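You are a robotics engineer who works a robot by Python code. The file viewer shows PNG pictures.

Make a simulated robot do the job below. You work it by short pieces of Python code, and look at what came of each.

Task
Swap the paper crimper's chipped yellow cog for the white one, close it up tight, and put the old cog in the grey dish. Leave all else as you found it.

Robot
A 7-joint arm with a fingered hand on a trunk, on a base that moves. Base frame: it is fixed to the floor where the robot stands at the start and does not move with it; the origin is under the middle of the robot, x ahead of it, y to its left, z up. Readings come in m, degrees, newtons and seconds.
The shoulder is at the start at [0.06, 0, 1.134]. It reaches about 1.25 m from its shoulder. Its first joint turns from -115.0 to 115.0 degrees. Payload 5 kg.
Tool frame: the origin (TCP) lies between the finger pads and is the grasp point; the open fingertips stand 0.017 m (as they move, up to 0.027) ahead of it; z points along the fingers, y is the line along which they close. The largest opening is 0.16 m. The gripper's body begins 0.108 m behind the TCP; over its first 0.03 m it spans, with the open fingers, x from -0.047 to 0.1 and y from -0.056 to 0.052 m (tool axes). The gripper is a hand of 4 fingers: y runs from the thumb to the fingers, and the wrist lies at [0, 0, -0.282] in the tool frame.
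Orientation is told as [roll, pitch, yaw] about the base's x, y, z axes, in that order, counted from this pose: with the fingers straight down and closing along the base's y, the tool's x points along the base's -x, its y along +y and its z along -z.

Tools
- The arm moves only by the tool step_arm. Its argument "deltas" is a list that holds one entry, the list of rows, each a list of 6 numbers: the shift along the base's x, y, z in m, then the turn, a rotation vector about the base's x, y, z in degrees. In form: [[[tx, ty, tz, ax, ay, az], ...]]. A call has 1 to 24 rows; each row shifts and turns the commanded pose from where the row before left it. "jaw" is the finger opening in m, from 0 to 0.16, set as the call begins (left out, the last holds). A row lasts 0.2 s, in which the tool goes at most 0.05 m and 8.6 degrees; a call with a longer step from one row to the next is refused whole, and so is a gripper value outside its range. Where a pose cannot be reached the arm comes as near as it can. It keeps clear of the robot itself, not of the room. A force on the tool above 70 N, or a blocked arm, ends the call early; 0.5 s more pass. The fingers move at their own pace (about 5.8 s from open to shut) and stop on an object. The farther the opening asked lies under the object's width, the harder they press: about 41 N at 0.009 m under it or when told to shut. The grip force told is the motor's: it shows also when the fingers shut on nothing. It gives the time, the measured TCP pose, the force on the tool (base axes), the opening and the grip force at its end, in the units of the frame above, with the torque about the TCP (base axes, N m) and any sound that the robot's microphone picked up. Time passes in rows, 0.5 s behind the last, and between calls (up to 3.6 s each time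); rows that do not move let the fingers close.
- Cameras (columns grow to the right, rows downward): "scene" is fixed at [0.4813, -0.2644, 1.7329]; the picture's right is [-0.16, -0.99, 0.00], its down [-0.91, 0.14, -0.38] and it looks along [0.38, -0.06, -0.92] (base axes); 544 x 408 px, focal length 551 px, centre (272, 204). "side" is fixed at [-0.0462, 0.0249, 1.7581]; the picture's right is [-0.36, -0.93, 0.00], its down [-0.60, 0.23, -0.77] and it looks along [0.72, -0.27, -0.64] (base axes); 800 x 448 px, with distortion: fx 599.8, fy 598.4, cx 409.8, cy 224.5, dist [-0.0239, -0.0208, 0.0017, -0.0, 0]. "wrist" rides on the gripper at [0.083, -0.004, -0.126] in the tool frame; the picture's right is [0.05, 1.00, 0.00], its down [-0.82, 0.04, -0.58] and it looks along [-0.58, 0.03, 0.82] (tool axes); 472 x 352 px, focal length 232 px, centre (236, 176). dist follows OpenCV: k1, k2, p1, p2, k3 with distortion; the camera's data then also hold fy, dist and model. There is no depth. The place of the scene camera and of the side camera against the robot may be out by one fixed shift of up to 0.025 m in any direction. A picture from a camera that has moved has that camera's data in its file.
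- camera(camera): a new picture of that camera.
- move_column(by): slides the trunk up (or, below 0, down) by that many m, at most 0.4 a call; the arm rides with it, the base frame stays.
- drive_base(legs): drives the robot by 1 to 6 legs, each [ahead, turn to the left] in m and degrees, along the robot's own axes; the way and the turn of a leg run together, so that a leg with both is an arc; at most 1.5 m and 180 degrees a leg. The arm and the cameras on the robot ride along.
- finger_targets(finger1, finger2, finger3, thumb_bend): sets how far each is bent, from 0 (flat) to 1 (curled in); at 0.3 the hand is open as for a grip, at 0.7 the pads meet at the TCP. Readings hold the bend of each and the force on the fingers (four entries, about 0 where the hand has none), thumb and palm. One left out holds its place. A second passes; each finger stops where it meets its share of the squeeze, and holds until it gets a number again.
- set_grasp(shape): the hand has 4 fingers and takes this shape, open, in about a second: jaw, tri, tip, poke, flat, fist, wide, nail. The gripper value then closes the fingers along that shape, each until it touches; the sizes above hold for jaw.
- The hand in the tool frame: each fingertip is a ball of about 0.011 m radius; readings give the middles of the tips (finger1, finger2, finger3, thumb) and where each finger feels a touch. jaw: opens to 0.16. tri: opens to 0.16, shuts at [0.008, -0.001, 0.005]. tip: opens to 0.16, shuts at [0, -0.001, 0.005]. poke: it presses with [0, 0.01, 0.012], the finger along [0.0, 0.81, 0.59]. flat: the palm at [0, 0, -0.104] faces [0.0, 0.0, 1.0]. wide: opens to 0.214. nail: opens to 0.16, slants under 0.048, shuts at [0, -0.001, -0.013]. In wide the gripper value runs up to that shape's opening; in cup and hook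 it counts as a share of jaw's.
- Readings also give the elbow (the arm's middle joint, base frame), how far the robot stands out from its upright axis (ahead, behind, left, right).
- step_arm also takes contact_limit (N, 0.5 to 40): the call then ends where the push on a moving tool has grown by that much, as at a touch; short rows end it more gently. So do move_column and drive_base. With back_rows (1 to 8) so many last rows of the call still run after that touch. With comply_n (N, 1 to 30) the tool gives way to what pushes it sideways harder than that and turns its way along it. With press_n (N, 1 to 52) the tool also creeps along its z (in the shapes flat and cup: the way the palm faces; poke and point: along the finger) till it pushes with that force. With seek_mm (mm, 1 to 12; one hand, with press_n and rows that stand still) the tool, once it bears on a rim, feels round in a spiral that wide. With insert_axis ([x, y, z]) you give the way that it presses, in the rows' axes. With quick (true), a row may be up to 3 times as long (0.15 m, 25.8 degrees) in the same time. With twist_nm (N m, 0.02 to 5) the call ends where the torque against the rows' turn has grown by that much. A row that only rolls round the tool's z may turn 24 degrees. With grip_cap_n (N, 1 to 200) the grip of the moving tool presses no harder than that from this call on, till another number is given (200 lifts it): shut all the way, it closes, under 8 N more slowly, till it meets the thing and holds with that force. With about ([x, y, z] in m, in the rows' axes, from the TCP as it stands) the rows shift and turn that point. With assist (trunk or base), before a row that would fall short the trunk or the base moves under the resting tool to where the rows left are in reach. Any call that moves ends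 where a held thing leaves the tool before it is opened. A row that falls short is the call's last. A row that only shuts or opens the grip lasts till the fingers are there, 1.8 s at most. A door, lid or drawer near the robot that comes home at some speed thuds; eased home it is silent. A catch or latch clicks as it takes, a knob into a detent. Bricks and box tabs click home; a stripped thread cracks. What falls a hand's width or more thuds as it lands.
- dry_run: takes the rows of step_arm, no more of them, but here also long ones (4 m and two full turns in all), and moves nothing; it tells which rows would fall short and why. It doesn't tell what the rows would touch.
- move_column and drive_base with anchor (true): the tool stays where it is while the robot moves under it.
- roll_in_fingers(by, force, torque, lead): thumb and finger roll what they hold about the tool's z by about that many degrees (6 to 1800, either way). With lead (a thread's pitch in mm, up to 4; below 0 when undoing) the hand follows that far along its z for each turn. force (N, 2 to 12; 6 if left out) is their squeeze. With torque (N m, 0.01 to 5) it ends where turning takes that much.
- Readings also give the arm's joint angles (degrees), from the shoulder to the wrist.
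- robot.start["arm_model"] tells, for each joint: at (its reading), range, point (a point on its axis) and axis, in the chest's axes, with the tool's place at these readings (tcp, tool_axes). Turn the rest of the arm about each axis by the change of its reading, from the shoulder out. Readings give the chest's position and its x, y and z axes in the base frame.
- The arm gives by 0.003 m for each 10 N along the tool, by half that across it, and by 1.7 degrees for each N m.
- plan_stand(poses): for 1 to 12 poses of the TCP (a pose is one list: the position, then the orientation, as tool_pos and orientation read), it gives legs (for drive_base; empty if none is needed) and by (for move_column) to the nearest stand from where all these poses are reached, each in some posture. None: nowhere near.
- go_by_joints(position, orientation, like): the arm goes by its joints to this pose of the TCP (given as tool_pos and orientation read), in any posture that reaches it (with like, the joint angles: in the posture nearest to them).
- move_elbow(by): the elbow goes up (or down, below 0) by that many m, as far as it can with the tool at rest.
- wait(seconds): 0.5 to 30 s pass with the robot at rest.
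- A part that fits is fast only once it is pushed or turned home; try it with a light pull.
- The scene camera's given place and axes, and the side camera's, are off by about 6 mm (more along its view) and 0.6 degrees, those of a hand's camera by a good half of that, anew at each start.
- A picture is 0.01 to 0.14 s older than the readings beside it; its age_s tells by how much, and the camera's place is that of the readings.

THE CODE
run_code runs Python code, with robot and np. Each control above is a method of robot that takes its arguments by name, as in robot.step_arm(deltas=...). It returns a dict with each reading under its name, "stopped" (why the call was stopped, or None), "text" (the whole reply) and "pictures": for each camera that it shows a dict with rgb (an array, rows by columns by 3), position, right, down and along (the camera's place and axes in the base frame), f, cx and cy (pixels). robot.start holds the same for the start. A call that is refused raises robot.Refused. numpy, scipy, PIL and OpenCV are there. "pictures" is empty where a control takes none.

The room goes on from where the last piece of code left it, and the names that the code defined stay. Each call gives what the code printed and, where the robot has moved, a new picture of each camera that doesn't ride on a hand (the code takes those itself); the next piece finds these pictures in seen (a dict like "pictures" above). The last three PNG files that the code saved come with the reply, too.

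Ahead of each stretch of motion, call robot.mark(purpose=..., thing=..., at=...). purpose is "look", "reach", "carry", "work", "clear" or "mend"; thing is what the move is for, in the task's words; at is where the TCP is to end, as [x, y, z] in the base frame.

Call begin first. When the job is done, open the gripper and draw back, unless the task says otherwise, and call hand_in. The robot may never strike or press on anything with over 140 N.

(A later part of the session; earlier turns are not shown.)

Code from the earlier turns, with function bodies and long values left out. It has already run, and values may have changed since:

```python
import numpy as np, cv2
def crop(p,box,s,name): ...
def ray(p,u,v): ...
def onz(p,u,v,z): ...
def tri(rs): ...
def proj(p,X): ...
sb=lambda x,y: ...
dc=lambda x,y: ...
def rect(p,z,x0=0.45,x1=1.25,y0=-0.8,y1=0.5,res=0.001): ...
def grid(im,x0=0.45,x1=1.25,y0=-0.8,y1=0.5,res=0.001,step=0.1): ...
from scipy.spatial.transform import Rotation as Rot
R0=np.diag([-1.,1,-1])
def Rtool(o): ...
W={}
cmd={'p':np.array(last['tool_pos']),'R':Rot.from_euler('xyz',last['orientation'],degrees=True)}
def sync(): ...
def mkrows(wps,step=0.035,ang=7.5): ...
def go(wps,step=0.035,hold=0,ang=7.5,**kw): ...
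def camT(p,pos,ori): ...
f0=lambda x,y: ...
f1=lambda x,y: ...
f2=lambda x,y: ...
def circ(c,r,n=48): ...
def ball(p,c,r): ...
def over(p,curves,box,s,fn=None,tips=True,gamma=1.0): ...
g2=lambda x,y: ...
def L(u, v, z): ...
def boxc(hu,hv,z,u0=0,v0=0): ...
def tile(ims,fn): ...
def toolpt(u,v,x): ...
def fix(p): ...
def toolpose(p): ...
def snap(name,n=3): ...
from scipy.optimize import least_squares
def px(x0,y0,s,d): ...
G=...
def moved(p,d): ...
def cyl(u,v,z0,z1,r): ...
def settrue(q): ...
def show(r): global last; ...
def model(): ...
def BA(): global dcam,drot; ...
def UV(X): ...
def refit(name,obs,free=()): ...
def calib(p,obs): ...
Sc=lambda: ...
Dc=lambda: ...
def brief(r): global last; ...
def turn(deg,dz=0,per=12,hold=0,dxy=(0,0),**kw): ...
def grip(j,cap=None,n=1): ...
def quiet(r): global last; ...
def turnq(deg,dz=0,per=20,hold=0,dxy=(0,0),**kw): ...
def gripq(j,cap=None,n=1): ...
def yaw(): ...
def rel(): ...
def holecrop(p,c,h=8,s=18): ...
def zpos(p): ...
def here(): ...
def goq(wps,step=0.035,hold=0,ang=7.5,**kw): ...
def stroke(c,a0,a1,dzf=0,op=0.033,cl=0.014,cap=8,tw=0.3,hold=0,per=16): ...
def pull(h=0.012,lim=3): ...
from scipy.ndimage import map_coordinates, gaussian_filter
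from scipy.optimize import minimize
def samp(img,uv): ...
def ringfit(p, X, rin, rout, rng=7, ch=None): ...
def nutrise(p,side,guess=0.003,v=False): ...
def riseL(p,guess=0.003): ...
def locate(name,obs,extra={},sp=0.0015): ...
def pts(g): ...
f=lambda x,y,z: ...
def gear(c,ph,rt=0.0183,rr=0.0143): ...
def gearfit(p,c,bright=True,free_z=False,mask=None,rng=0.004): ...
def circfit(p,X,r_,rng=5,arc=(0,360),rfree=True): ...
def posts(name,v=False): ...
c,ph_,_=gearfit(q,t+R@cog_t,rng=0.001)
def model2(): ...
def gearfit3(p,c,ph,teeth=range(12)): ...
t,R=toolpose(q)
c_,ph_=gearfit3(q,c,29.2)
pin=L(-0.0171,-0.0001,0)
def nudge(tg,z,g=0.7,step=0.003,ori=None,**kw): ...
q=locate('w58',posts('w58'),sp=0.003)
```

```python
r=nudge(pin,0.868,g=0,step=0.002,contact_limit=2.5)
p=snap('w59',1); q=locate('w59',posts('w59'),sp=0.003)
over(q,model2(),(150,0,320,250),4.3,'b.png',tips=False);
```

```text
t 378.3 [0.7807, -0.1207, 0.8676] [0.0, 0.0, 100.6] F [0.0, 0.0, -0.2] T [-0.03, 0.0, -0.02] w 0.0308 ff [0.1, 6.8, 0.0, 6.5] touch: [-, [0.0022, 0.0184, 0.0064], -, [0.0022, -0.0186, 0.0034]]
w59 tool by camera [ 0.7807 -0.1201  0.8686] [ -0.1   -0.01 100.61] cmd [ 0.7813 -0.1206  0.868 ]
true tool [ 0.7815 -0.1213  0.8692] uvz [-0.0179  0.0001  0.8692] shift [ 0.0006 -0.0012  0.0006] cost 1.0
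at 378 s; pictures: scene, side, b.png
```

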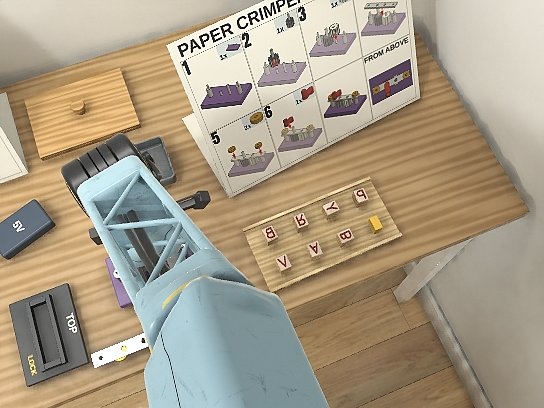

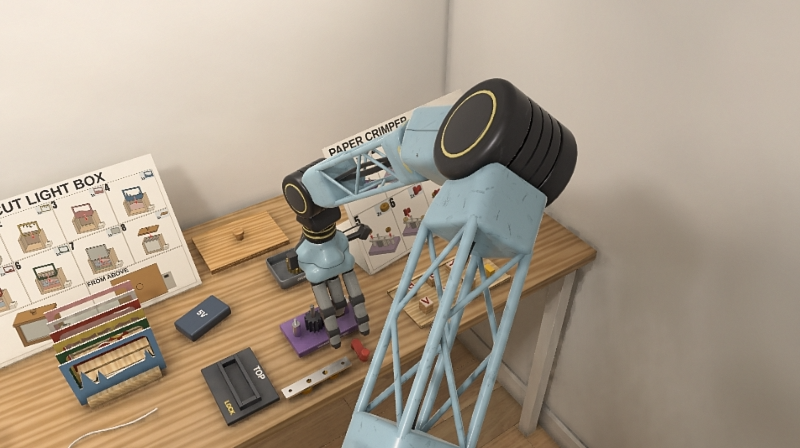

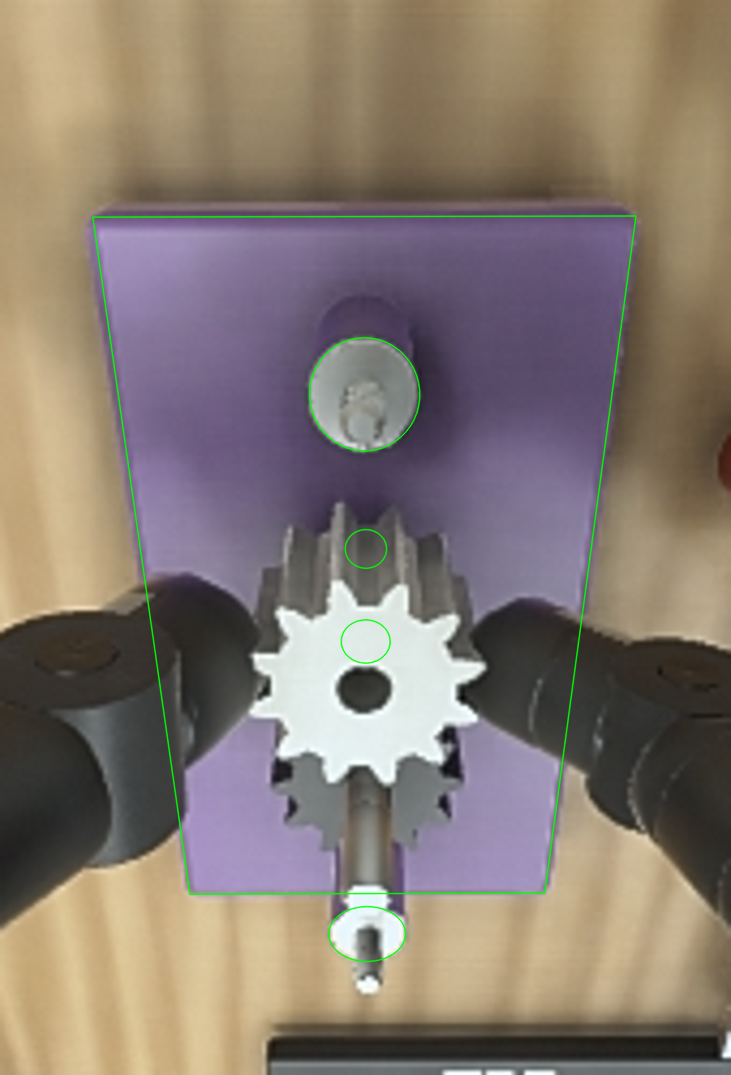

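```python
r=nudge(pin,0.842,g=0.5,step=0.002,contact_limit=4)
p=snap('w60',1); q=locate('w60',posts('w60'),sp=0.003)
over(q,model2(),(150,0,320,260),4,'b.png',tips=False);
```

```text
t 381.6 [0.7807, -0.1226, 0.8473] [0.0, 0.0, 100.6] F [-0.1, 0.0, 1.8] T [0.02, 0.03, -0.01] w 0.0307 ff [0.0, 7.6, 0.0, 7.5] touch: [-, [0.0018, 0.0178, 0.0056], -, [0.0015, -0.0178, 0.0039]] stopped in row 14: the force on the tool changed by as much as was asked; the commanded pose now lies on the row's line, as far along as the tool got
t 381.6 [0.7807, -0.1226, 0.8473] [0.0, 0.0, 100.6] F [-0.1, 0.0, 1.8] T [0.02, 0.03, -0.01] w 0.0307 ff [0.0, 7.6, 0.0, 7.5] touch: [-, [0.0018, 0.0178, 0.0056], -, [0.0015, -0.0178, 0.0039]] stopped in row 14: the force on the tool changed by as much as was asked; the commanded pose now lies on the row's line, as far along as the tool got
w60 tool by camera [ 0.782  -0.1202  0.8469] [ -0.13   0.   100.61] cmd [ 0.7807 -0.1226  0.8473]
true tool [ 0.7814 -0.1209  0.8483] uvz [-0.0174  0.0002  0.8483] shift [-0.0007 -0.0007  0.0015] cost 1.7
at 382 s; pictures: scene, side, b.png
```

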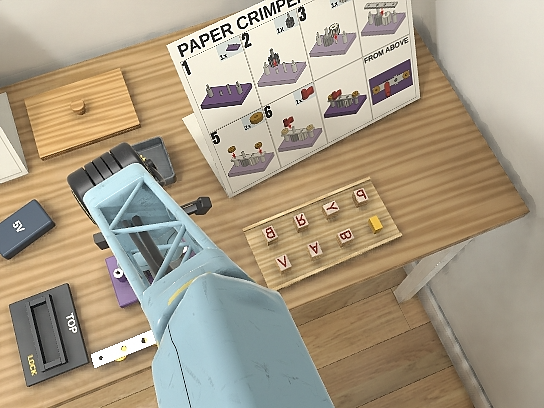

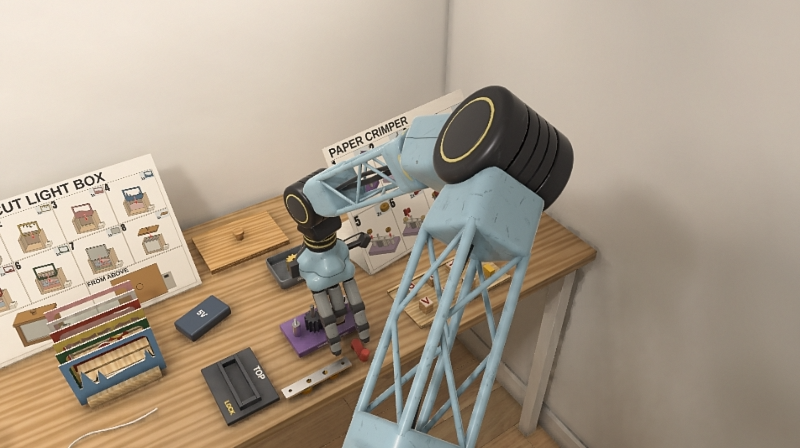

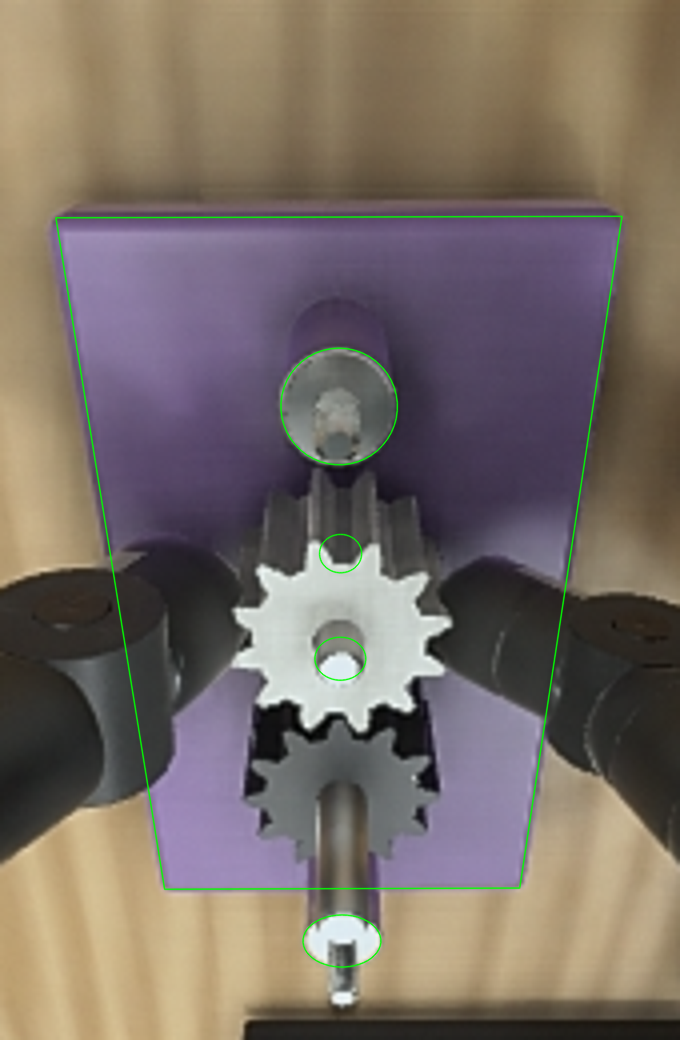

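```python
robot.mark(purpose="clear",thing="white cog",at=list(cmd['p']+[0,0,0.04]))
grip(0.044)
p=snap('w61',2); q=locate('w61',posts('w61'),sp=0.003); c_,ph_=gearfit3(q,L(-0.0171,0,0.8495),26); print('white',UV(c_),ph_)
tile([over(W['w44'],[],(190,110,290,260),6,tips=False),over(p,[],(190,110,290,260),6,tips=False)],'a.png')
t42,_=toolpose(W['w42'])
r=go([(cmd['p']+[0,0,0.03],None,0.015)])
robot.mark(purpose="reach",thing="paper crimper's bridge",at=list(t42))
r=go([(L(-0.017,-0.015,0.905),None),(L(0.02,-0.075,0.90),None),(np.r_[t42[:2],0.87],[1.5,0,103.8]),(np.r_[t42[:2],0.842],None,0.012)],step=0.025,jaw=0.036)
p=snap('w62',2); over(p,[],(150,0,320,260),4,'b.png',tips=False);
```

```text
t 383.4 [0.7807, -0.1226, 0.8469] [0.0, 0.0, 100.6] F [-0.6, 0.4, -0.4] T [0.0, 0.02, 0.04] w 0.0432 ff [0.0, 0.0, 0.0, 0.0] mean force: [0.04, -0.01, 0.6]
w61 tool by camera [ 0.782  -0.1203  0.8465] [ -0.15  -0.01 100.61] cmd [ 0.7814 -0.1209  0.8483]
true tool [ 0.7814 -0.1208  0.8477] uvz [-0.0173  0.0002  0.8477] shift [-0.0008 -0.0005  0.0012] cost 1.7
white [-0.0166  0.      0.849 ] 25.704560491793142
time_s: 384.2 | tool_pos: [0.7798, -0.1196, 0.8777] | orientation: [-0.1, 0.1, 100.5] | contact_force: [0.3, -0.5, 0.2] | ft_torque: [-0.01, -0.02, -0.01] | gripper_width: 0.0432 | grip_force: 0.1 | finger forces: [0.0, 0.0, 0.0, 0.1, 0.0, 0.0] | fingertips: [[0.0302, 0.1235, -0.0132], [0.0, 0.0331, 0.0066], [-0.0302, 0.1221, -0.0119], [-0.0002, -0.0348, 0.0043]] | joint angles: [70.3, 53.2, 53.0, 102.0, -53.0, 53.3, -163.7] | joints allow a turn about the tool's z of: [360.0, -20.0]
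time_s: 386.9 | tool_pos: [0.6515, -0.0629, 0.8401] | orientation: [1.5, -0.1, 103.9] | contact_force: [-1.0, 0.2, -1.1] | ft_torque: [0.0, -0.02, -0.02] | gripper_width: 0.0366 | grip_force: 0.0 | finger forces: [0.1, 0.0, 0.1, 0.0, 0.0, 0.1] | fingertips: [[0.0302, 0.1235, -0.0132], [0.0002, 0.0283, 0.0057], [-0.0302, 0.1254, -0.0154], [0.0006, -0.0315, 0.0039]] | joint angles: [71.1, 47.1, 50.8, 122.2, -58.9, 42.4, -153.2] | joints allow a turn about the tool's z of: [360.0, -30.0]
w62 tool by camera [ 0.651  -0.0611  0.8412] [  1.63  -0.04 104.09] cmd [ 0.6506 -0.0619  0.842 ]
at 387 s; pictures: scene, side, a.png, b.png
```

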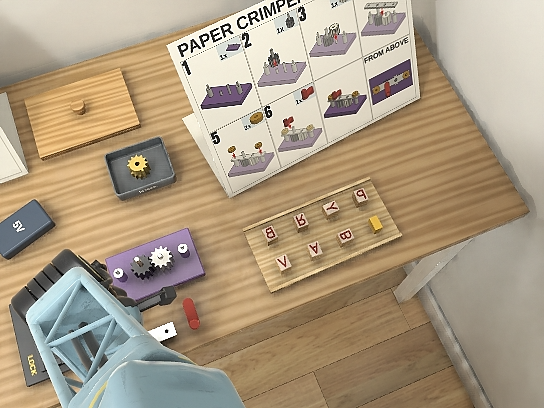

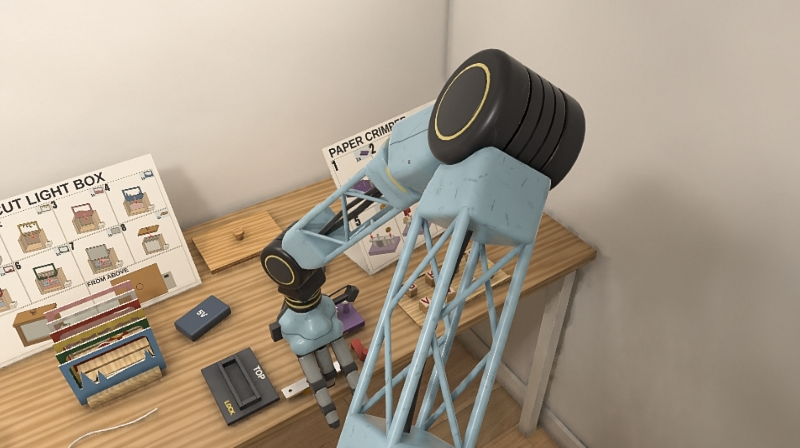

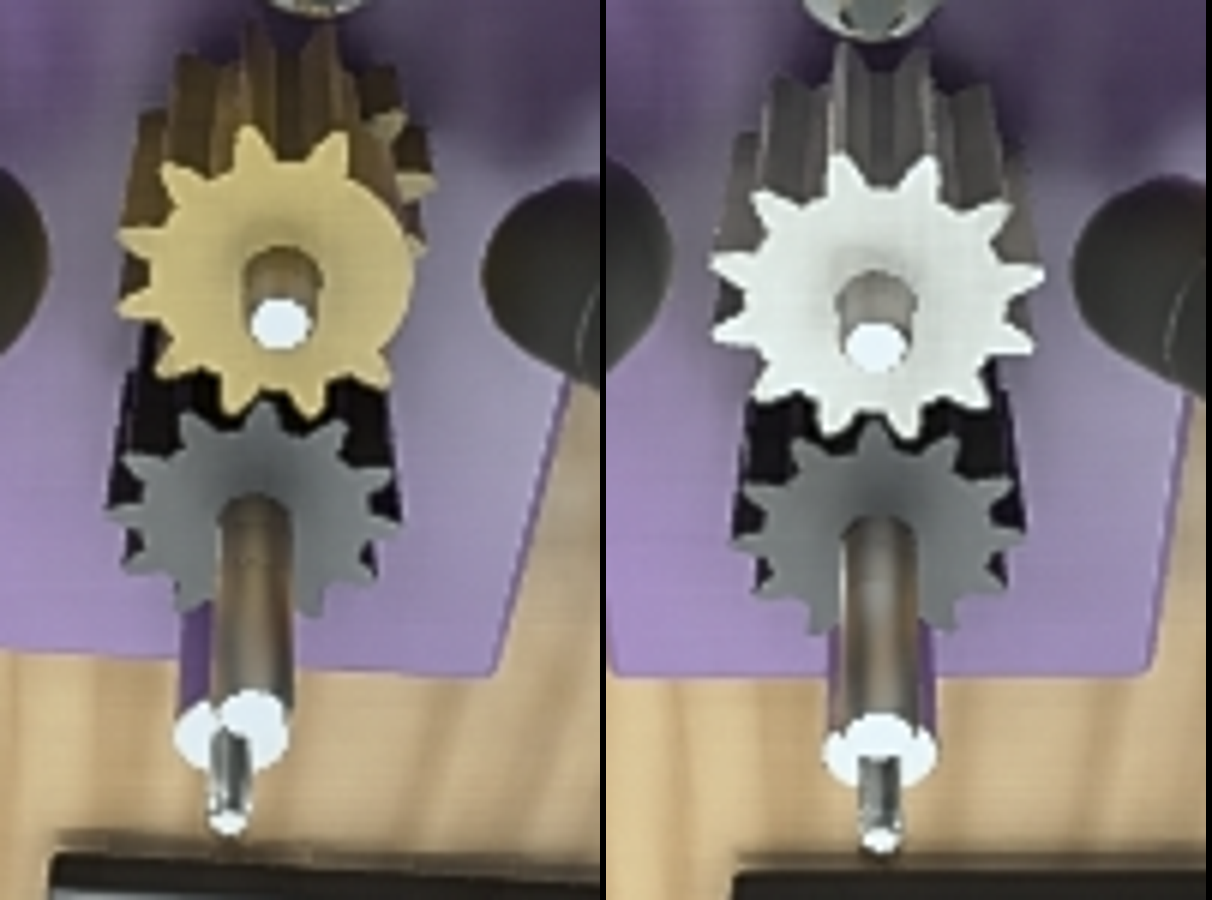

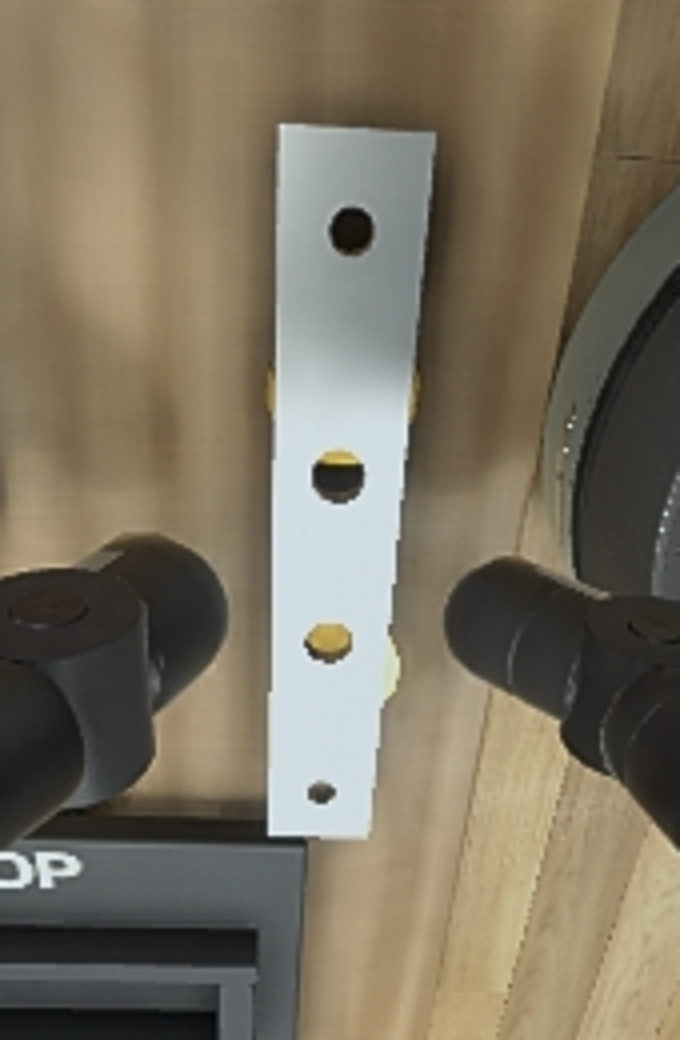

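```python
def bridgefit(p,c0,R0_,v=False):
    # c0: centre of the top face, R0_: columns v,u,z ; world frame of p
    g=gaussian_filter(p['rgb'].astype(float)[...,1:].mean(2),0.5)
    A=[];N=[]
    for u in np.linspace(-0.066,0.066,40):
        if abs(u)<0.009: continue
        for s_ in(1,-1): A.append([s_*G['bw'],u,0]);N.append([s_,0,0])
    for v_ in np.linspace(-0.009,0.009,10):
        for s_ in(1,-1): A.append([v_,s_*G['bl'],0]);N.append([0,s_,0])
    for u,r_ in((-G['un'],0.0033),(-G['up'],0.0046),(G['up'],0.0046),(G['un'],0.0033)):
        for a in np.radians(np.arange(0,360,22.5)): A.append([r_*np.cos(a),u+r_*np.sin(a),0]);N.append([-np.cos(a),-np.sin(a),0])
    A=np.array(A);N=np.array(N,float);x=np.zeros(6)
    T=lambda x,Pn:c0+x[:3]+Pn@(R0_@Rot.from_rotvec(x[3:]).as_matrix()).T
    for rng in(7,3,2):
        a=proj(p,T(x,A));n=proj(p,T(x,A+1e-4*np.cross([0,0,1],N)))-a;n=np.array([n[1],-n[0]]);n/=np.linalg.norm(n,axis=0)
        n*=np.sign(((proj(p,T(x,A+1e-4*N))-a)*n).sum(0))
        ts=np.arange(-rng,rng+.01,0.1);D_=np.array([samp(g,a+n*(t-0.5))-samp(g,a+n*(t+0.5)) for t in ts])
        e=a+n*ts[D_.argmax(0)];w=(D_.max(0)>12)*1.
        s=least_squares(lambda x:np.r_[w*((proj(p,T(x,A))-e)*n).sum(0)/0.3,x[4]/0.02],x,loss='cauchy' if rng<7 else 'soft_l1',x_scale='jac');x=s.x
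    return c0+x[:3],R0_@Rot.from_rotvec(x[3:]).as_matrix(),s.cost
def brtool(name,zt=0.003):
    p=W[name];t,R=toolpose(p); yw=Rot.from_matrix(R@R0).as_euler('xyz',degrees=True)[2]
    c,Rb,cost=bridgefit(p,t+R@[0,0,zt],Rot.from_euler('z',yw-90,degrees=True).as_matrix())
    print(name,'bridge in tool',R.T@(c-t),'world rpy',Rot.from_matrix(Rb).as_euler('xyz',degrees=True).round(2),'tool yaw',round(yw,2),'cost',round(cost,1))
    return R.T@(c-t),R.T@Rb
for k in('w36','w38','w41','w42'): brtool(k)
b,Rb=brtool('w62',0.024)
```

```text
w36 bridge in tool [-0.0004 -0.0005  0.0027] world rpy [-0.93  0.5  13.84] tool yaw 103.51 cost 49.4
w38 bridge in tool [-0.0006 -0.0003  0.0036] world rpy [-0.42 -0.58 13.58] tool yaw 103.46 cost 47.3
w41 bridge in tool [-0.0005 -0.0007  0.0026] world rpy [-0.15  0.13 13.89] tool yaw 103.9 cost 57.2
w42 bridge in tool [-0.0005 -0.0007  0.003 ] world rpy [-0.62 -0.07 13.87] tool yaw 103.89 cost 53.2
w62 bridge in tool [ 0.0007 -0.001   0.0235] world rpy [-0.17  2.77 13.9 ] tool yaw 104.09 cost 56.3
at 387 s; pictures: none, as the robot has not moved
```

```python
settrue(p); t,R=toolpose(p)
tg=t+R@(b-np.array([-0.0003,-0.0007,0.0032]))
r=go([(tg,None)],step=0.004,contact_limit=3)
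p=snap('w63',1); b,Rb=brtool('w63')
```

```text
time_s: 388.9 | tool_pos: [0.6504, -0.0619, 0.8195] | orientation: [1.4, 0.2, 104.1] | contact_force: [0.6, -0.2, 1.6] | ft_torque: [0.01, -0.05, -0.01] | gripper_width: 0.0353 | grip_force: 0.1 | finger forces: [0.0, 0.0, 0.0, 0.1, 1.8, 0.1] | fingertips: [[0.0302, 0.1235, -0.0132], [0.0002, 0.0283, 0.0057], [-0.0302, 0.1254, -0.0154], [0.0003, -0.0298, 0.0041]] | touch: [-, -, -, [-0.0011, -0.0345, 0.0189]] | joint angles: [70.0, 48.9, 49.1, 122.1, -61.7, 41.2, -151.1] | joints allow a turn about the tool's z of: [360.0, -30.0] | stopped in row 6: the force on the tool changed by as much as was asked; the commanded pose now lies on the row's line, as far along as the tool got
w63 tool by camera [ 0.6523 -0.0607  0.8208] [  1.44  -0.09 104.06] cmd [ 0.6504 -0.0619  0.8195]
w63 bridge in tool [ 0.0007 -0.0002  0.0034] world rpy [-0.48 -0.17 13.93] tool yaw 104.06 cost 46.3
at 389 s; pictures: scene, side
```

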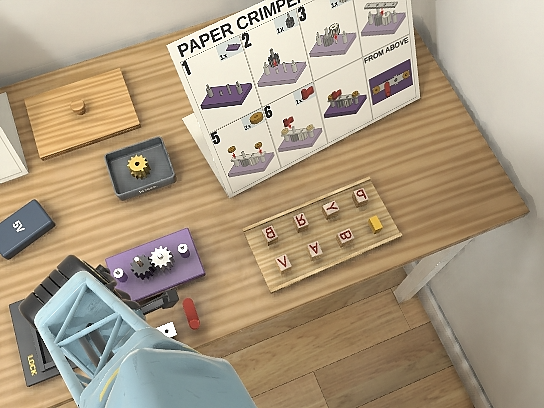

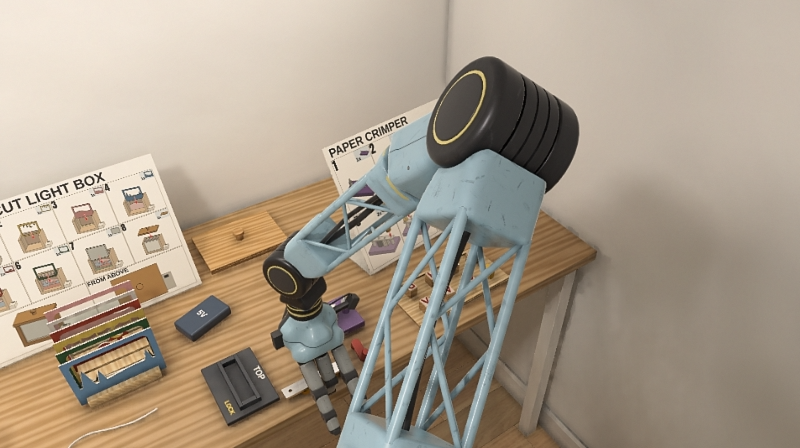

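```python
grip(0.012,8,n=3)
p=snap('w64',1); b,Rb=brtool('w64')
here()
robot.mark(purpose="carry",thing="paper crimper's bridge",at=list(L(0,0,0.857)))
r=go([(cmd['p']+[0,0,0.02],None)],step=0.005)
p=snap('w65',2); b,Rb=brtool('w65'); over(p,[],(150,0,320,260),4,'b.png',tips=False);
```

```text
t 390.5 [0.6505, -0.0619, 0.8192] [1.4, 0.2, 104.1] F [0.0, 0.7, 0.2] T [0.01, -0.02, -0.03] w 0.0188 ff [0.0, 6.6, 0.0, 7.9] mean force: [0.45, 0.15, 1.28] touch: [-, [0.0006, 0.0108, 0.0055], -, [0.0008, -0.0133, 0.007]]
w64 tool by camera [ 0.6523 -0.0607  0.8206] [  1.45  -0.09 104.06] cmd [ 0.6504 -0.0619  0.8195]
w64 bridge in tool [0.0007 0.     0.0029] world rpy [-0.03 -0.   13.91] tool yaw 104.06 cost 51.2
time_s: 391.7 | tool_pos: [0.6485, -0.0623, 0.8392] | orientation: [1.5, 0.2, 103.9] | contact_force: [-0.1, -0.5, -0.6] | ft_torque: [-0.01, 0.0, -0.03] | gripper_width: 0.0186 | grip_force: 8.0 | finger forces: [0.0, 6.9, 0.0, 0.0, 6.9, 0.1] | fingertips: [[0.0302, 0.1064, 0.0006], [-0.0002, 0.0191, 0.0058], [-0.0294, 0.0976, 0.0039], [0.0007, -0.0214, 0.0039]] | touch: [-, [0.0003, 0.0113, 0.0054], -, [-0.0002, -0.0107, 0.0039]] | joint angles: [71.3, 47.2, 51.0, 122.4, -59.4, 42.4, -152.8] | joints allow a turn about the tool's z of: [360.0, -30.0]
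w65 tool by camera [ 0.6503 -0.0604  0.8402] [  1.43   0.04 104.  ] cmd [ 0.6514 -0.0608  0.8404]
w65 bridge in tool [0.0006 0.0002 0.0034] world rpy [ 0.16 -0.17 13.94] tool yaw 104.0 cost 56.6
at 392 s; pictures: scene, side, b.png
```

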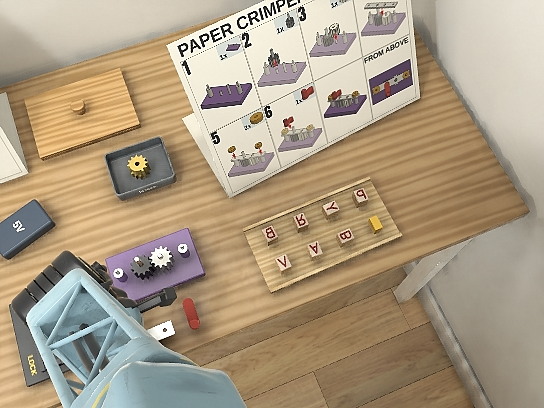

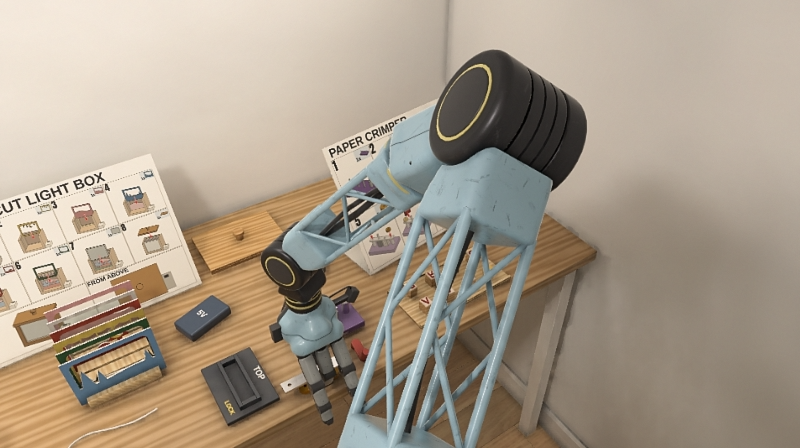

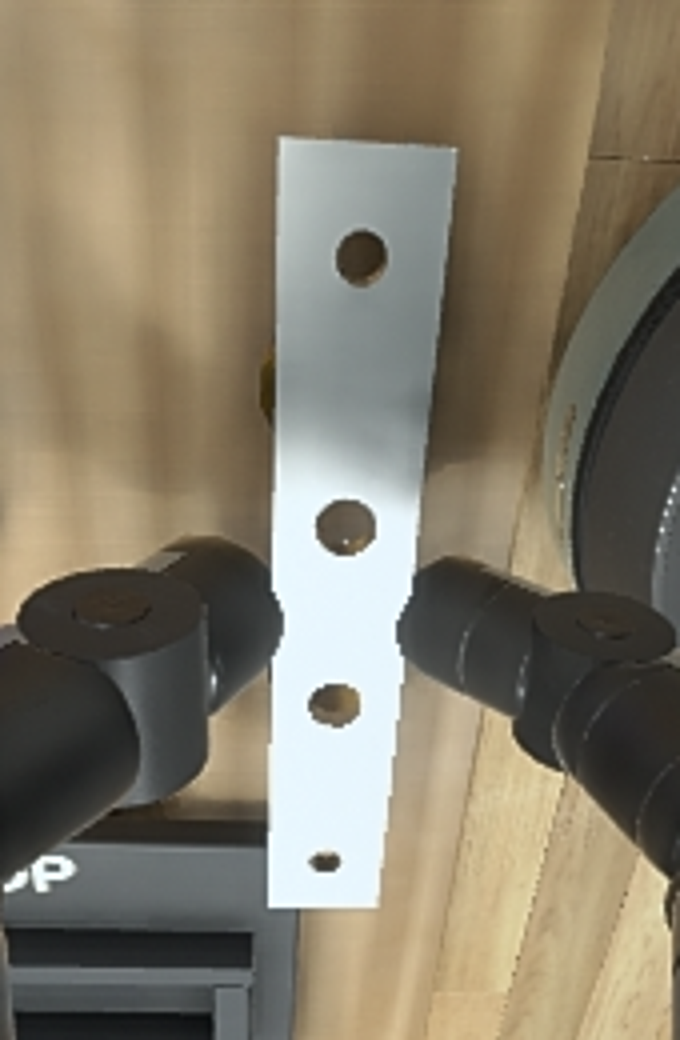

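```python
BD=np.array([0.075,0.045,0.818,0.0025])
def base_edges(p):
    im=gaussian_filter(p['rgb'].astype(float),(0.5,0.5,0)); pur=(im[...,2]-im[...,1])/(im.sum(2)+30); out=[]
    for k,(du,dv) in enumerate([(1,0),(-1,0),(0,1),(0,-1)]):
        for s_ in np.linspace(-0.88,0.88,40):
            f=lambda e,ds=0:L(du*(BD[0]+e)+abs(dv)*(s_*BD[0]+ds),dv*(BD[1]+e)+abs(du)*(s_*BD[1]+ds),0.812)
            a=proj(p,f(0));n=proj(p,f(0,1e-4))-a;n=np.array([n[1],-n[0]])/np.linalg.norm(n);n*=np.sign((proj(p,f(1e-4))-a)@n)
            ts=np.arange(-14,14,0.1);uv=a[:,None]+n[:,None]*ts
            y=samp(pur,uv);i=np.where((y[:-1]>-0.015)&(y[1:]<=-0.015))[0]
            if len(i)==0: continue
            i=i[0]
            if i<30 or i>len(ts)-31 or y[i-25]<0.03 or y[i+25]<-0.05 or samp(im[...,0],uv[:,i+25:i+26])[0]<85: continue
            if not(2<uv[0,i]<470 and 2<uv[1,i]<350): continue
            out.append((k,uv[0,i],uv[1,i]))
    return out
def base_res(p,Eg,D_):
    o=[];c=UV(p['position'])
    for k,u,v in Eg:
        _,d=ray(p,u,v);d=UV(p['position']+d)-c
        ax=0 if k<2 else 1;sg=1 if k%2==0 else -1
        h=D_[ax];r_=D_[3];oo=np.array([sg*c[ax],c[2]]);dd=np.array([sg*d[ax],d[2]]);n=np.array([-dd[1],dd[0]])/np.linalg.norm(dd)
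        o.append(max((np.array([h-r_,z])-oo)@n+r_ for z in(D_[2]-r_,D_[2]-0.016+r_)))
    return np.array(o)/0.0003
c0=dict(cmd)
Q=[(locate(k,posts(k),sp=0.003)) for k in('w43','w44','w46','w56','w57','w59','w61')];Es=[base_edges(x) for x in Q]
s=least_squares(lambda D_:np.r_[np.concatenate([base_res(x,e,D_) for x,e in zip(Q,Es)]),(D_[3]-0.0025)/0.0002],BD,loss='soft_l1',x_scale='jac');BD=s.x;print(BD,s.cost,[len(e) for e in Es])
def locbase(name):
    p=W[name];Eg=base_edges(p)
    s=least_squares(lambda d:np.r_[base_res(moved(p,d),Eg,BD)/2,d[:3]/0.003,d[3:5]/0.002,d[5]/0.01],np.zeros(6),loss='soft_l1',x_scale='jac')
    q=moved(p,s.x);settrue(q);print(name,'uvz',UV(cmd['p']),'yaw',round(yaw(),2),'shift',s.x[:3],'n',np.bincount([e[0] for e in Eg]),'cost',round(s.cost,1));return q
for k in('w43','w44','w46','w56','w57','w59','w61','w35','w36','w37','w38'): locbase(k)
cmd.update(c0)
```

```text
true tool [ 0.7828 -0.1226  0.8724] uvz [-0.0194  0.0011  0.8724] shift [ 0.0002 -0.0013  0.0004] cost 0.5
true tool [ 0.7819 -0.1185  0.8492] uvz [-0.0153  0.0012  0.8492] shift [ 0.0003 -0.0017  0.0006] cost 2.0
true tool [ 0.7813 -0.1194  0.867 ] uvz [-0.016   0.0004  0.867 ] shift [-0.0002 -0.0018  0.0017] cost 2.0
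true tool [ 0.7828 -0.1221  0.9109] uvz [-0.0189  0.0013  0.9109] shift [-0.0004 -0.0003 -0.0001] cost 0.7
true tool [ 0.7797 -0.1197  0.8927] uvz [-0.0158 -0.0012  0.8927] shift [-0.001  -0.0009  0.0009] cost 0.3
true tool [ 0.7815 -0.1213  0.8692] uvz [-0.0179  0.0001  0.8692] shift [ 0.0006 -0.0012  0.0006] cost 1.0
true tool [ 0.7814 -0.1208  0.8477] uvz [-0.0173  0.0002  0.8477] shift [-0.0008 -0.0005  0.0012] cost 1.7
[0.0769 0.0459 0.8174 0.0025] 18.761097110916083 [11, 11, 7, 3, 3, 3, 9]
w43 uvz [-0.0193  0.0012  0.8729] yaw 105.52 shift [ 0.0002 -0.0012  0.0009] n [1 0 1 8] cost 0.3
w44 uvz [-0.0135  0.0009  0.8487] yaw 105.99 shift [-0.0005 -0.0001  0.0001] n [ 0  0  0 12] cost 0.3
w46 uvz [-0.014   0.0002  0.8657] yaw 106.27 shift [-0.0006  0.0001  0.0004] n [1 0 0 6] cost 0.1
w56 uvz [-0.0186  0.0014  0.9111] yaw 103.6 shift [-0.0002 -0.      0.0001] n [2 0 0 2] cost 0.0
w57 uvz [-0.0152 -0.0011  0.892 ] yaw 100.62 shift [-0.0009 -0.0002  0.0002] n [2 0 0 2] cost 0.1
w59 uvz [-0.0167 -0.0001  0.8684] yaw 100.59 shift [ 0.0002 -0.0001 -0.0002] n [2 0 0 3] cost 0.0
w61 uvz [-0.017  -0.0001  0.8467] yaw 100.7 shift [-0.0008 -0.0002  0.0002] n [1 0 0 8] cost 0.1
w35 uvz [ 0.0021 -0.0018  0.856 ] yaw 103.39 shift [-0.0001 -0.      0.    ] n [0 0 0 6] cost 0.1
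w36 uvz [-0.      0.0002  0.8589] yaw 103.56 shift [-0.0013 -0.      0.0006] n [2 0 0 1] cost 0.2
w37 uvz [ 0.0005 -0.0001  0.8659] yaw 103.41 shift [-0.0009 -0.0003  0.0002] n [1 0 0 1] cost 0.1
w38 uvz [0.0008 0.0006 0.8915] yaw 103.34 shift [-0.      0.0001  0.    ] n [2] cost 0.2
at 392 s; pictures: none, as the robot has not moved
```

```python
BD=np.array([0.075,0.045,0.818,0.0025])
def base_edges(p):
    im=gaussian_filter(p['rgb'].astype(float),(0.5,0.5,0)); pur=(im[...,2]-im[...,1])/(im.sum(2)+30); out=[]
    for k,(du,dv) in enumerate([(1,0),(-1,0),(0,1),(0,-1)]):
        for s_ in np.linspace(-0.88,0.88,40):
            f=lambda e,ds=0:L(du*(BD[0]+e)+abs(dv)*(s_*BD[0]+ds),dv*(BD[1]+e)+abs(du)*(s_*BD[1]+ds),0.812)
            a=proj(p,f(0));n=proj(p,f(0,1e-4))-a;n=np.array([n[1],-n[0]])/np.linalg.norm(n);n*=np.sign((proj(p,f(1e-4))-a)@n)
            ts=np.arange(-14,14,0.1);uv=a[:,None]+n[:,None]*ts
            y=samp(pur,uv);i=np.where((y[:-1]>-0.015)&(y[1:]<=-0.015))[0]
            if len(i)==0: continue
            i=i[0]
            if i<30 or i>len(ts)-31 or y[i-25]<0.04 or y[i+25]>-0.05 or samp(im[...,0],uv[:,i+25:i+26])[0]<75: continue
            if not(2<uv[0,i]<470 and 2<uv[1,i]<350): continue
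            out.append((k,uv[0,i],uv[1,i]))
    return out
Es=[base_edges(x) for x in Q]
s=least_squares(lambda D_:np.r_[np.concatenate([base_res(x,e,D_) for x,e in zip(Q,Es)]),(D_[3]-0.0025)/0.0001],BD,loss='soft_l1',x_scale='jac');BD=s.x;print(BD,s.cost,[len(e) for e in Es])
for k in('w43','w44','w46','w56','w57','w59','w61','w35','w36','w37','w38'): locbase(k)
cmd.update(c0)
```

```text
[0.0744 0.0451 0.8193 0.0025] 139.63180201860874 [118, 110, 112, 118, 117, 117, 115]
w43 uvz [-0.0195  0.0011  0.8724] yaw 105.41 shift [-0.     -0.0015  0.0004] n [30 40 25 23] cost 1.7
w44 uvz [-0.0153  0.0012  0.8491] yaw 105.86 shift [-0.     -0.0018  0.0006] n [30 40 22 17] cost 1.8
w46 uvz [-0.016   0.0004  0.8672] yaw 105.92 shift [-0.0004 -0.002   0.0019] n [30 40 20 23] cost 1.8
w56 uvz [-0.0191  0.0013  0.9108] yaw 103.27 shift [-0.0007 -0.0006 -0.0002] n [28 40 24 25] cost 1.9
w57 uvz [-0.0156 -0.0011  0.8922] yaw 100.32 shift [-0.0012 -0.0007  0.0004] n [29 40 21 26] cost 1.3
w59 uvz [-0.0177  0.0002  0.8694] yaw 100.29 shift [ 0.0003 -0.0012  0.0007] n [29 40 20 26] cost 1.7
w61 uvz [-0.0175  0.0001  0.8482] yaw 100.24 shift [-0.0011 -0.0008  0.0017] n [30 40 23 22] cost 2.5
w35 uvz [ 0.0003 -0.0016  0.8568] yaw 103.13 shift [ 0.0002 -0.0017  0.001 ] n [25 40 22 20] cost 2.6
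w36 uvz [ 0.0001 -0.      0.8583] yaw 103.12 shift [-0.0022  0.0001  0.0001] n [24 40 24 26] cost 2.3
w37 uvz [ 0.0001 -0.0002  0.8657] yaw 103.13 shift [-0.0013 -0.0007  0.0001] n [21 40 25 27] cost 1.8
w38 uvz [-0.     -0.0009  0.892 ] yaw 103.06 shift [-0.0016 -0.001   0.0007] n [15 40 28 27] cost 2.9
at 392 s; pictures: none, as the robot has not moved
```

```python
print(UV(onz(Q[4],150+376/4.5,838/4.5,G['zs']+0.001)))
tgB=L(0.0008,0.0003,0)
r=go([(cmd['p']+[0.005,-0.003,0.03],None),(L(0.025,-0.06,0.902),None),(np.r_[tgB[:2],0.906],[1.5,0,103.8]),(np.r_[tgB[:2],0.895],None,0.004)],step=0.022)
def brstate(name):
    q=locbase(name); c1=dict(cmd); b,Rb=brtool(name); t,R=toolpose(q); X=t+R@b; e=Rot.from_matrix(R@Rb).as_euler('xyz',degrees=True)
    print('   bridge uvz',UV(X),'tilt',e[0].round(2),'yaw err',(e[2]-G['a']).round(2)); return X,e
p=snap('w66',1); X,e=brstate('w66'); over(p,[],(150,0,320,260),4,'b.png',tips=False);
```

```text
[ 0.0173 -0.0001  0.8787]
time_s: 394.6 | tool_pos: [0.775, -0.1051, 0.8933] | orientation: [1.5, 0.5, 103.6] | contact_force: [0.9, -0.1, 0.0] | ft_torque: [0.0, 0.0, -0.01] | gripper_width: 0.0185 | grip_force: 8.2 | finger forces: [0.1, 6.7, 0.1, 0.1, 6.8, 0.0] | fingertips: [[0.0302, 0.1064, 0.0006], [-0.0002, 0.0191, 0.0058], [-0.0294, 0.0976, 0.0039], [0.0007, -0.0214, 0.0039]] | touch: [-, [0.0003, 0.0107, 0.0047], -, [-0.0004, -0.0107, 0.0041]] | joint angles: [69.7, 52.4, 54.6, 102.2, -52.4, 56.2, -165.4] | joints allow a turn about the tool's z of: [360.0, -10.0]
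w66 tool by camera [ 0.776  -0.1031  0.8956] [  1.36   0.33 103.65] cmd [ 0.7772 -0.1032  0.895 ]
w66 uvz [-0.0001 -0.0015  0.8942] yaw 103.3 shift [-0.0007 -0.0012 -0.0012] n [14 40 28 27] cost 3.6
w66 bridge in tool [0.0006 0.0002 0.0032] world rpy [-0.27 -0.08 13.61] tool yaw 103.65 cost 57.3
   bridge uvz [-0.0007 -0.0017  0.891 ] tilt -0.38 yaw err -0.37
at 395 s; pictures: scene, side, b.png
```

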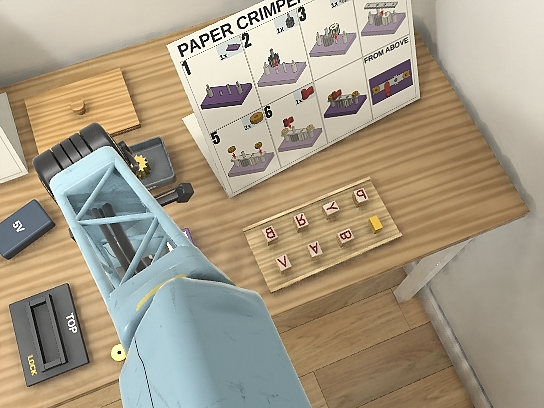

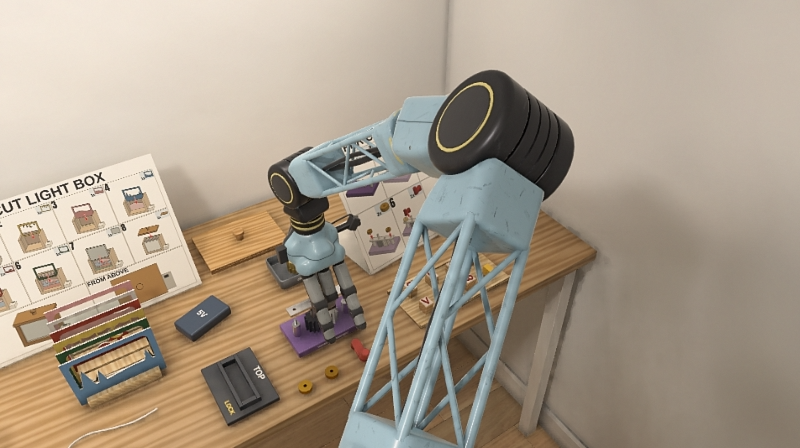

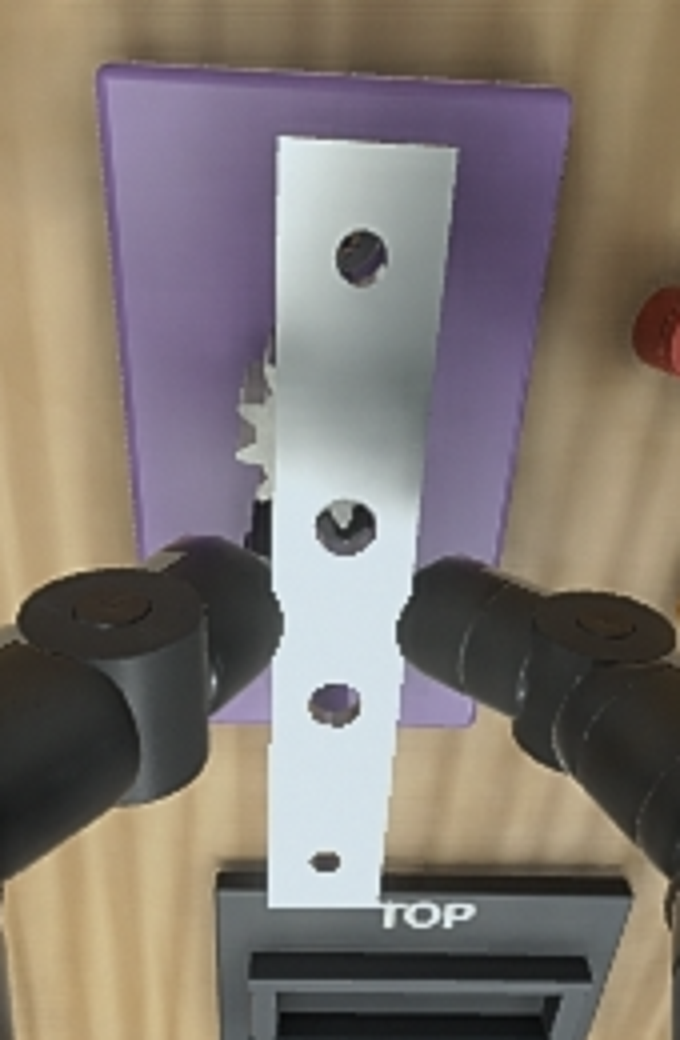

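```python
tB=L(0.0003,0.0002,0)
def brstep(X,e,dz,g=0.8,**kw):
    d=(tB-X)[:2]*g; n=max(1,int(np.ceil(abs(dz)/0.002))); dy=-(e[2]-G['a']+0.1)*g
    r=robot.step_arm(deltas=[[[d[0]/n,d[1]/n,dz/n,0,0,dy/n]]*n],**kw); brief(r); return r
r=brstep(X,e,-0.0045,contact_limit=2)
p=snap('w67',1); X,e=brstate('w67')
```

```text
t 395.7 [0.7763, -0.1026, 0.8878] [1.4, 0.5, 103.6] F [0.3, -0.4, -0.6] T [-0.02, 0.03, 0.01] w 0.0185 ff [0.0, 6.7, 0.1, 6.7] touch: [-, [0.0006, 0.0106, 0.0051], -, [-0.0002, -0.0108, 0.0045]]
w67 tool by camera [ 0.7766 -0.1021  0.8893] [  1.47   0.34 103.56] cmd [ 0.7757 -0.1044  0.8942]
w67 uvz [0.0018 0.     0.8898] yaw 103.28 shift [-0.0003 -0.0001  0.0006] n [15 40 28 27] cost 2.8
w67 bridge in tool [0.0006 0.0002 0.0032] world rpy [-0.31 -0.02 13.56] tool yaw 103.56 cost 56.7
   bridge uvz [ 0.0011 -0.0003  0.8866] tilt -0.39 yaw err -0.36
at 396 s; pictures: scene, side
```

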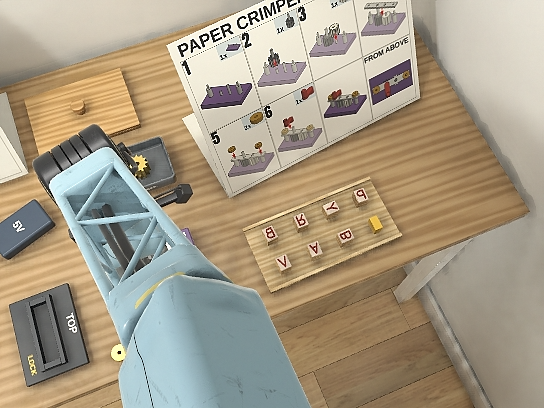

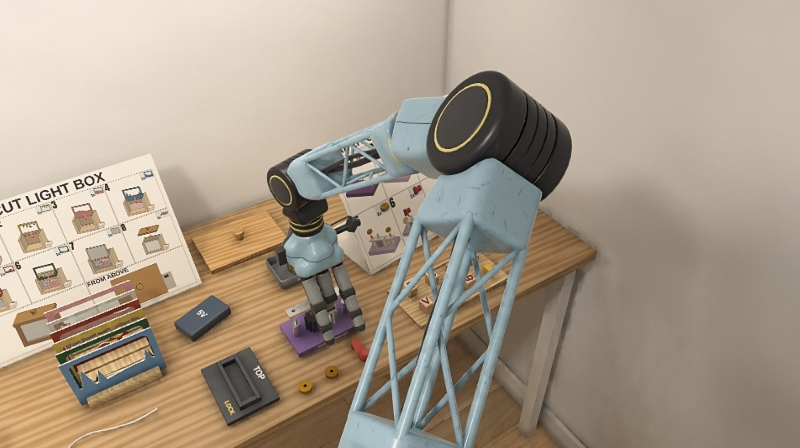

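```python
r=brstep(X,e,-0.002,g=0.8,contact_limit=2)
p=snap('w68',1); X,e=brstate('w68')
if abs(e[0])<1.2 and np.linalg.norm((tB-X)[:2])<0.0011:
    r=brstep(X,e,-0.004,g=0.5,contact_limit=2)
    p=snap('w68',1); X,e=brstate('w68')
over(p,[],(150,0,320,260),4,'b.png',tips=False);
```

```text
t 396.3 [0.7771, -0.1047, 0.8873] [1.6, 0.5, 104.0] F [0.2, 0.1, -0.1] T [0.01, 0.0, 0.02] w 0.0185 ff [0.0, 6.8, 0.0, 6.6] touch: [-, [0.0001, 0.011, 0.0052], -, [0.0, -0.0114, 0.005]]
w68 tool by camera [ 0.7787 -0.1027  0.8878] [  1.43   0.31 104.12] cmd [ 0.7767 -0.1023  0.8898]
w68 uvz [0.0001 0.0006 0.8881] yaw 103.81 shift [-0.0015 -0.001   0.0004] n [16 40 27 27] cost 2.5
w68 bridge in tool [0.0006 0.0002 0.0034] world rpy [-0.09 -0.08 14.07] tool yaw 104.12 cost 63.7
   bridge uvz [-0.0005  0.0003  0.8847] tilt -0.16 yaw err 0.11
t 397.1 [0.7768, -0.1033, 0.8825] [1.4, 0.4, 104.1] F [0.2, 0.6, 0.0] T [0.01, 0.04, -0.03] w 0.0185 ff [0.0, 6.9, 0.0, 6.8] touch: [-, [0.0007, 0.0113, 0.0048], -, [-0.0002, -0.0107, 0.0037]]
w68 tool by camera [ 0.7781 -0.1042  0.8843] [  1.48   0.35 104.12] cmd [ 0.7777 -0.1037  0.8881]
w68 uvz [0.0002 0.0009 0.8844] yaw 103.76 shift [-0.0006  0.0006  0.0001] n [17 40 27 26] cost 2.2
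w68 bridge in tool [0.0007 0.0002 0.0036] world rpy [ 3.75 -0.11 14.19] tool yaw 104.12 cost 58.0
   bridge uvz [-0.0005  0.0006  0.8808] tilt 3.69 yaw err 0.19
at 397 s; pictures: scene, side, b.png
```

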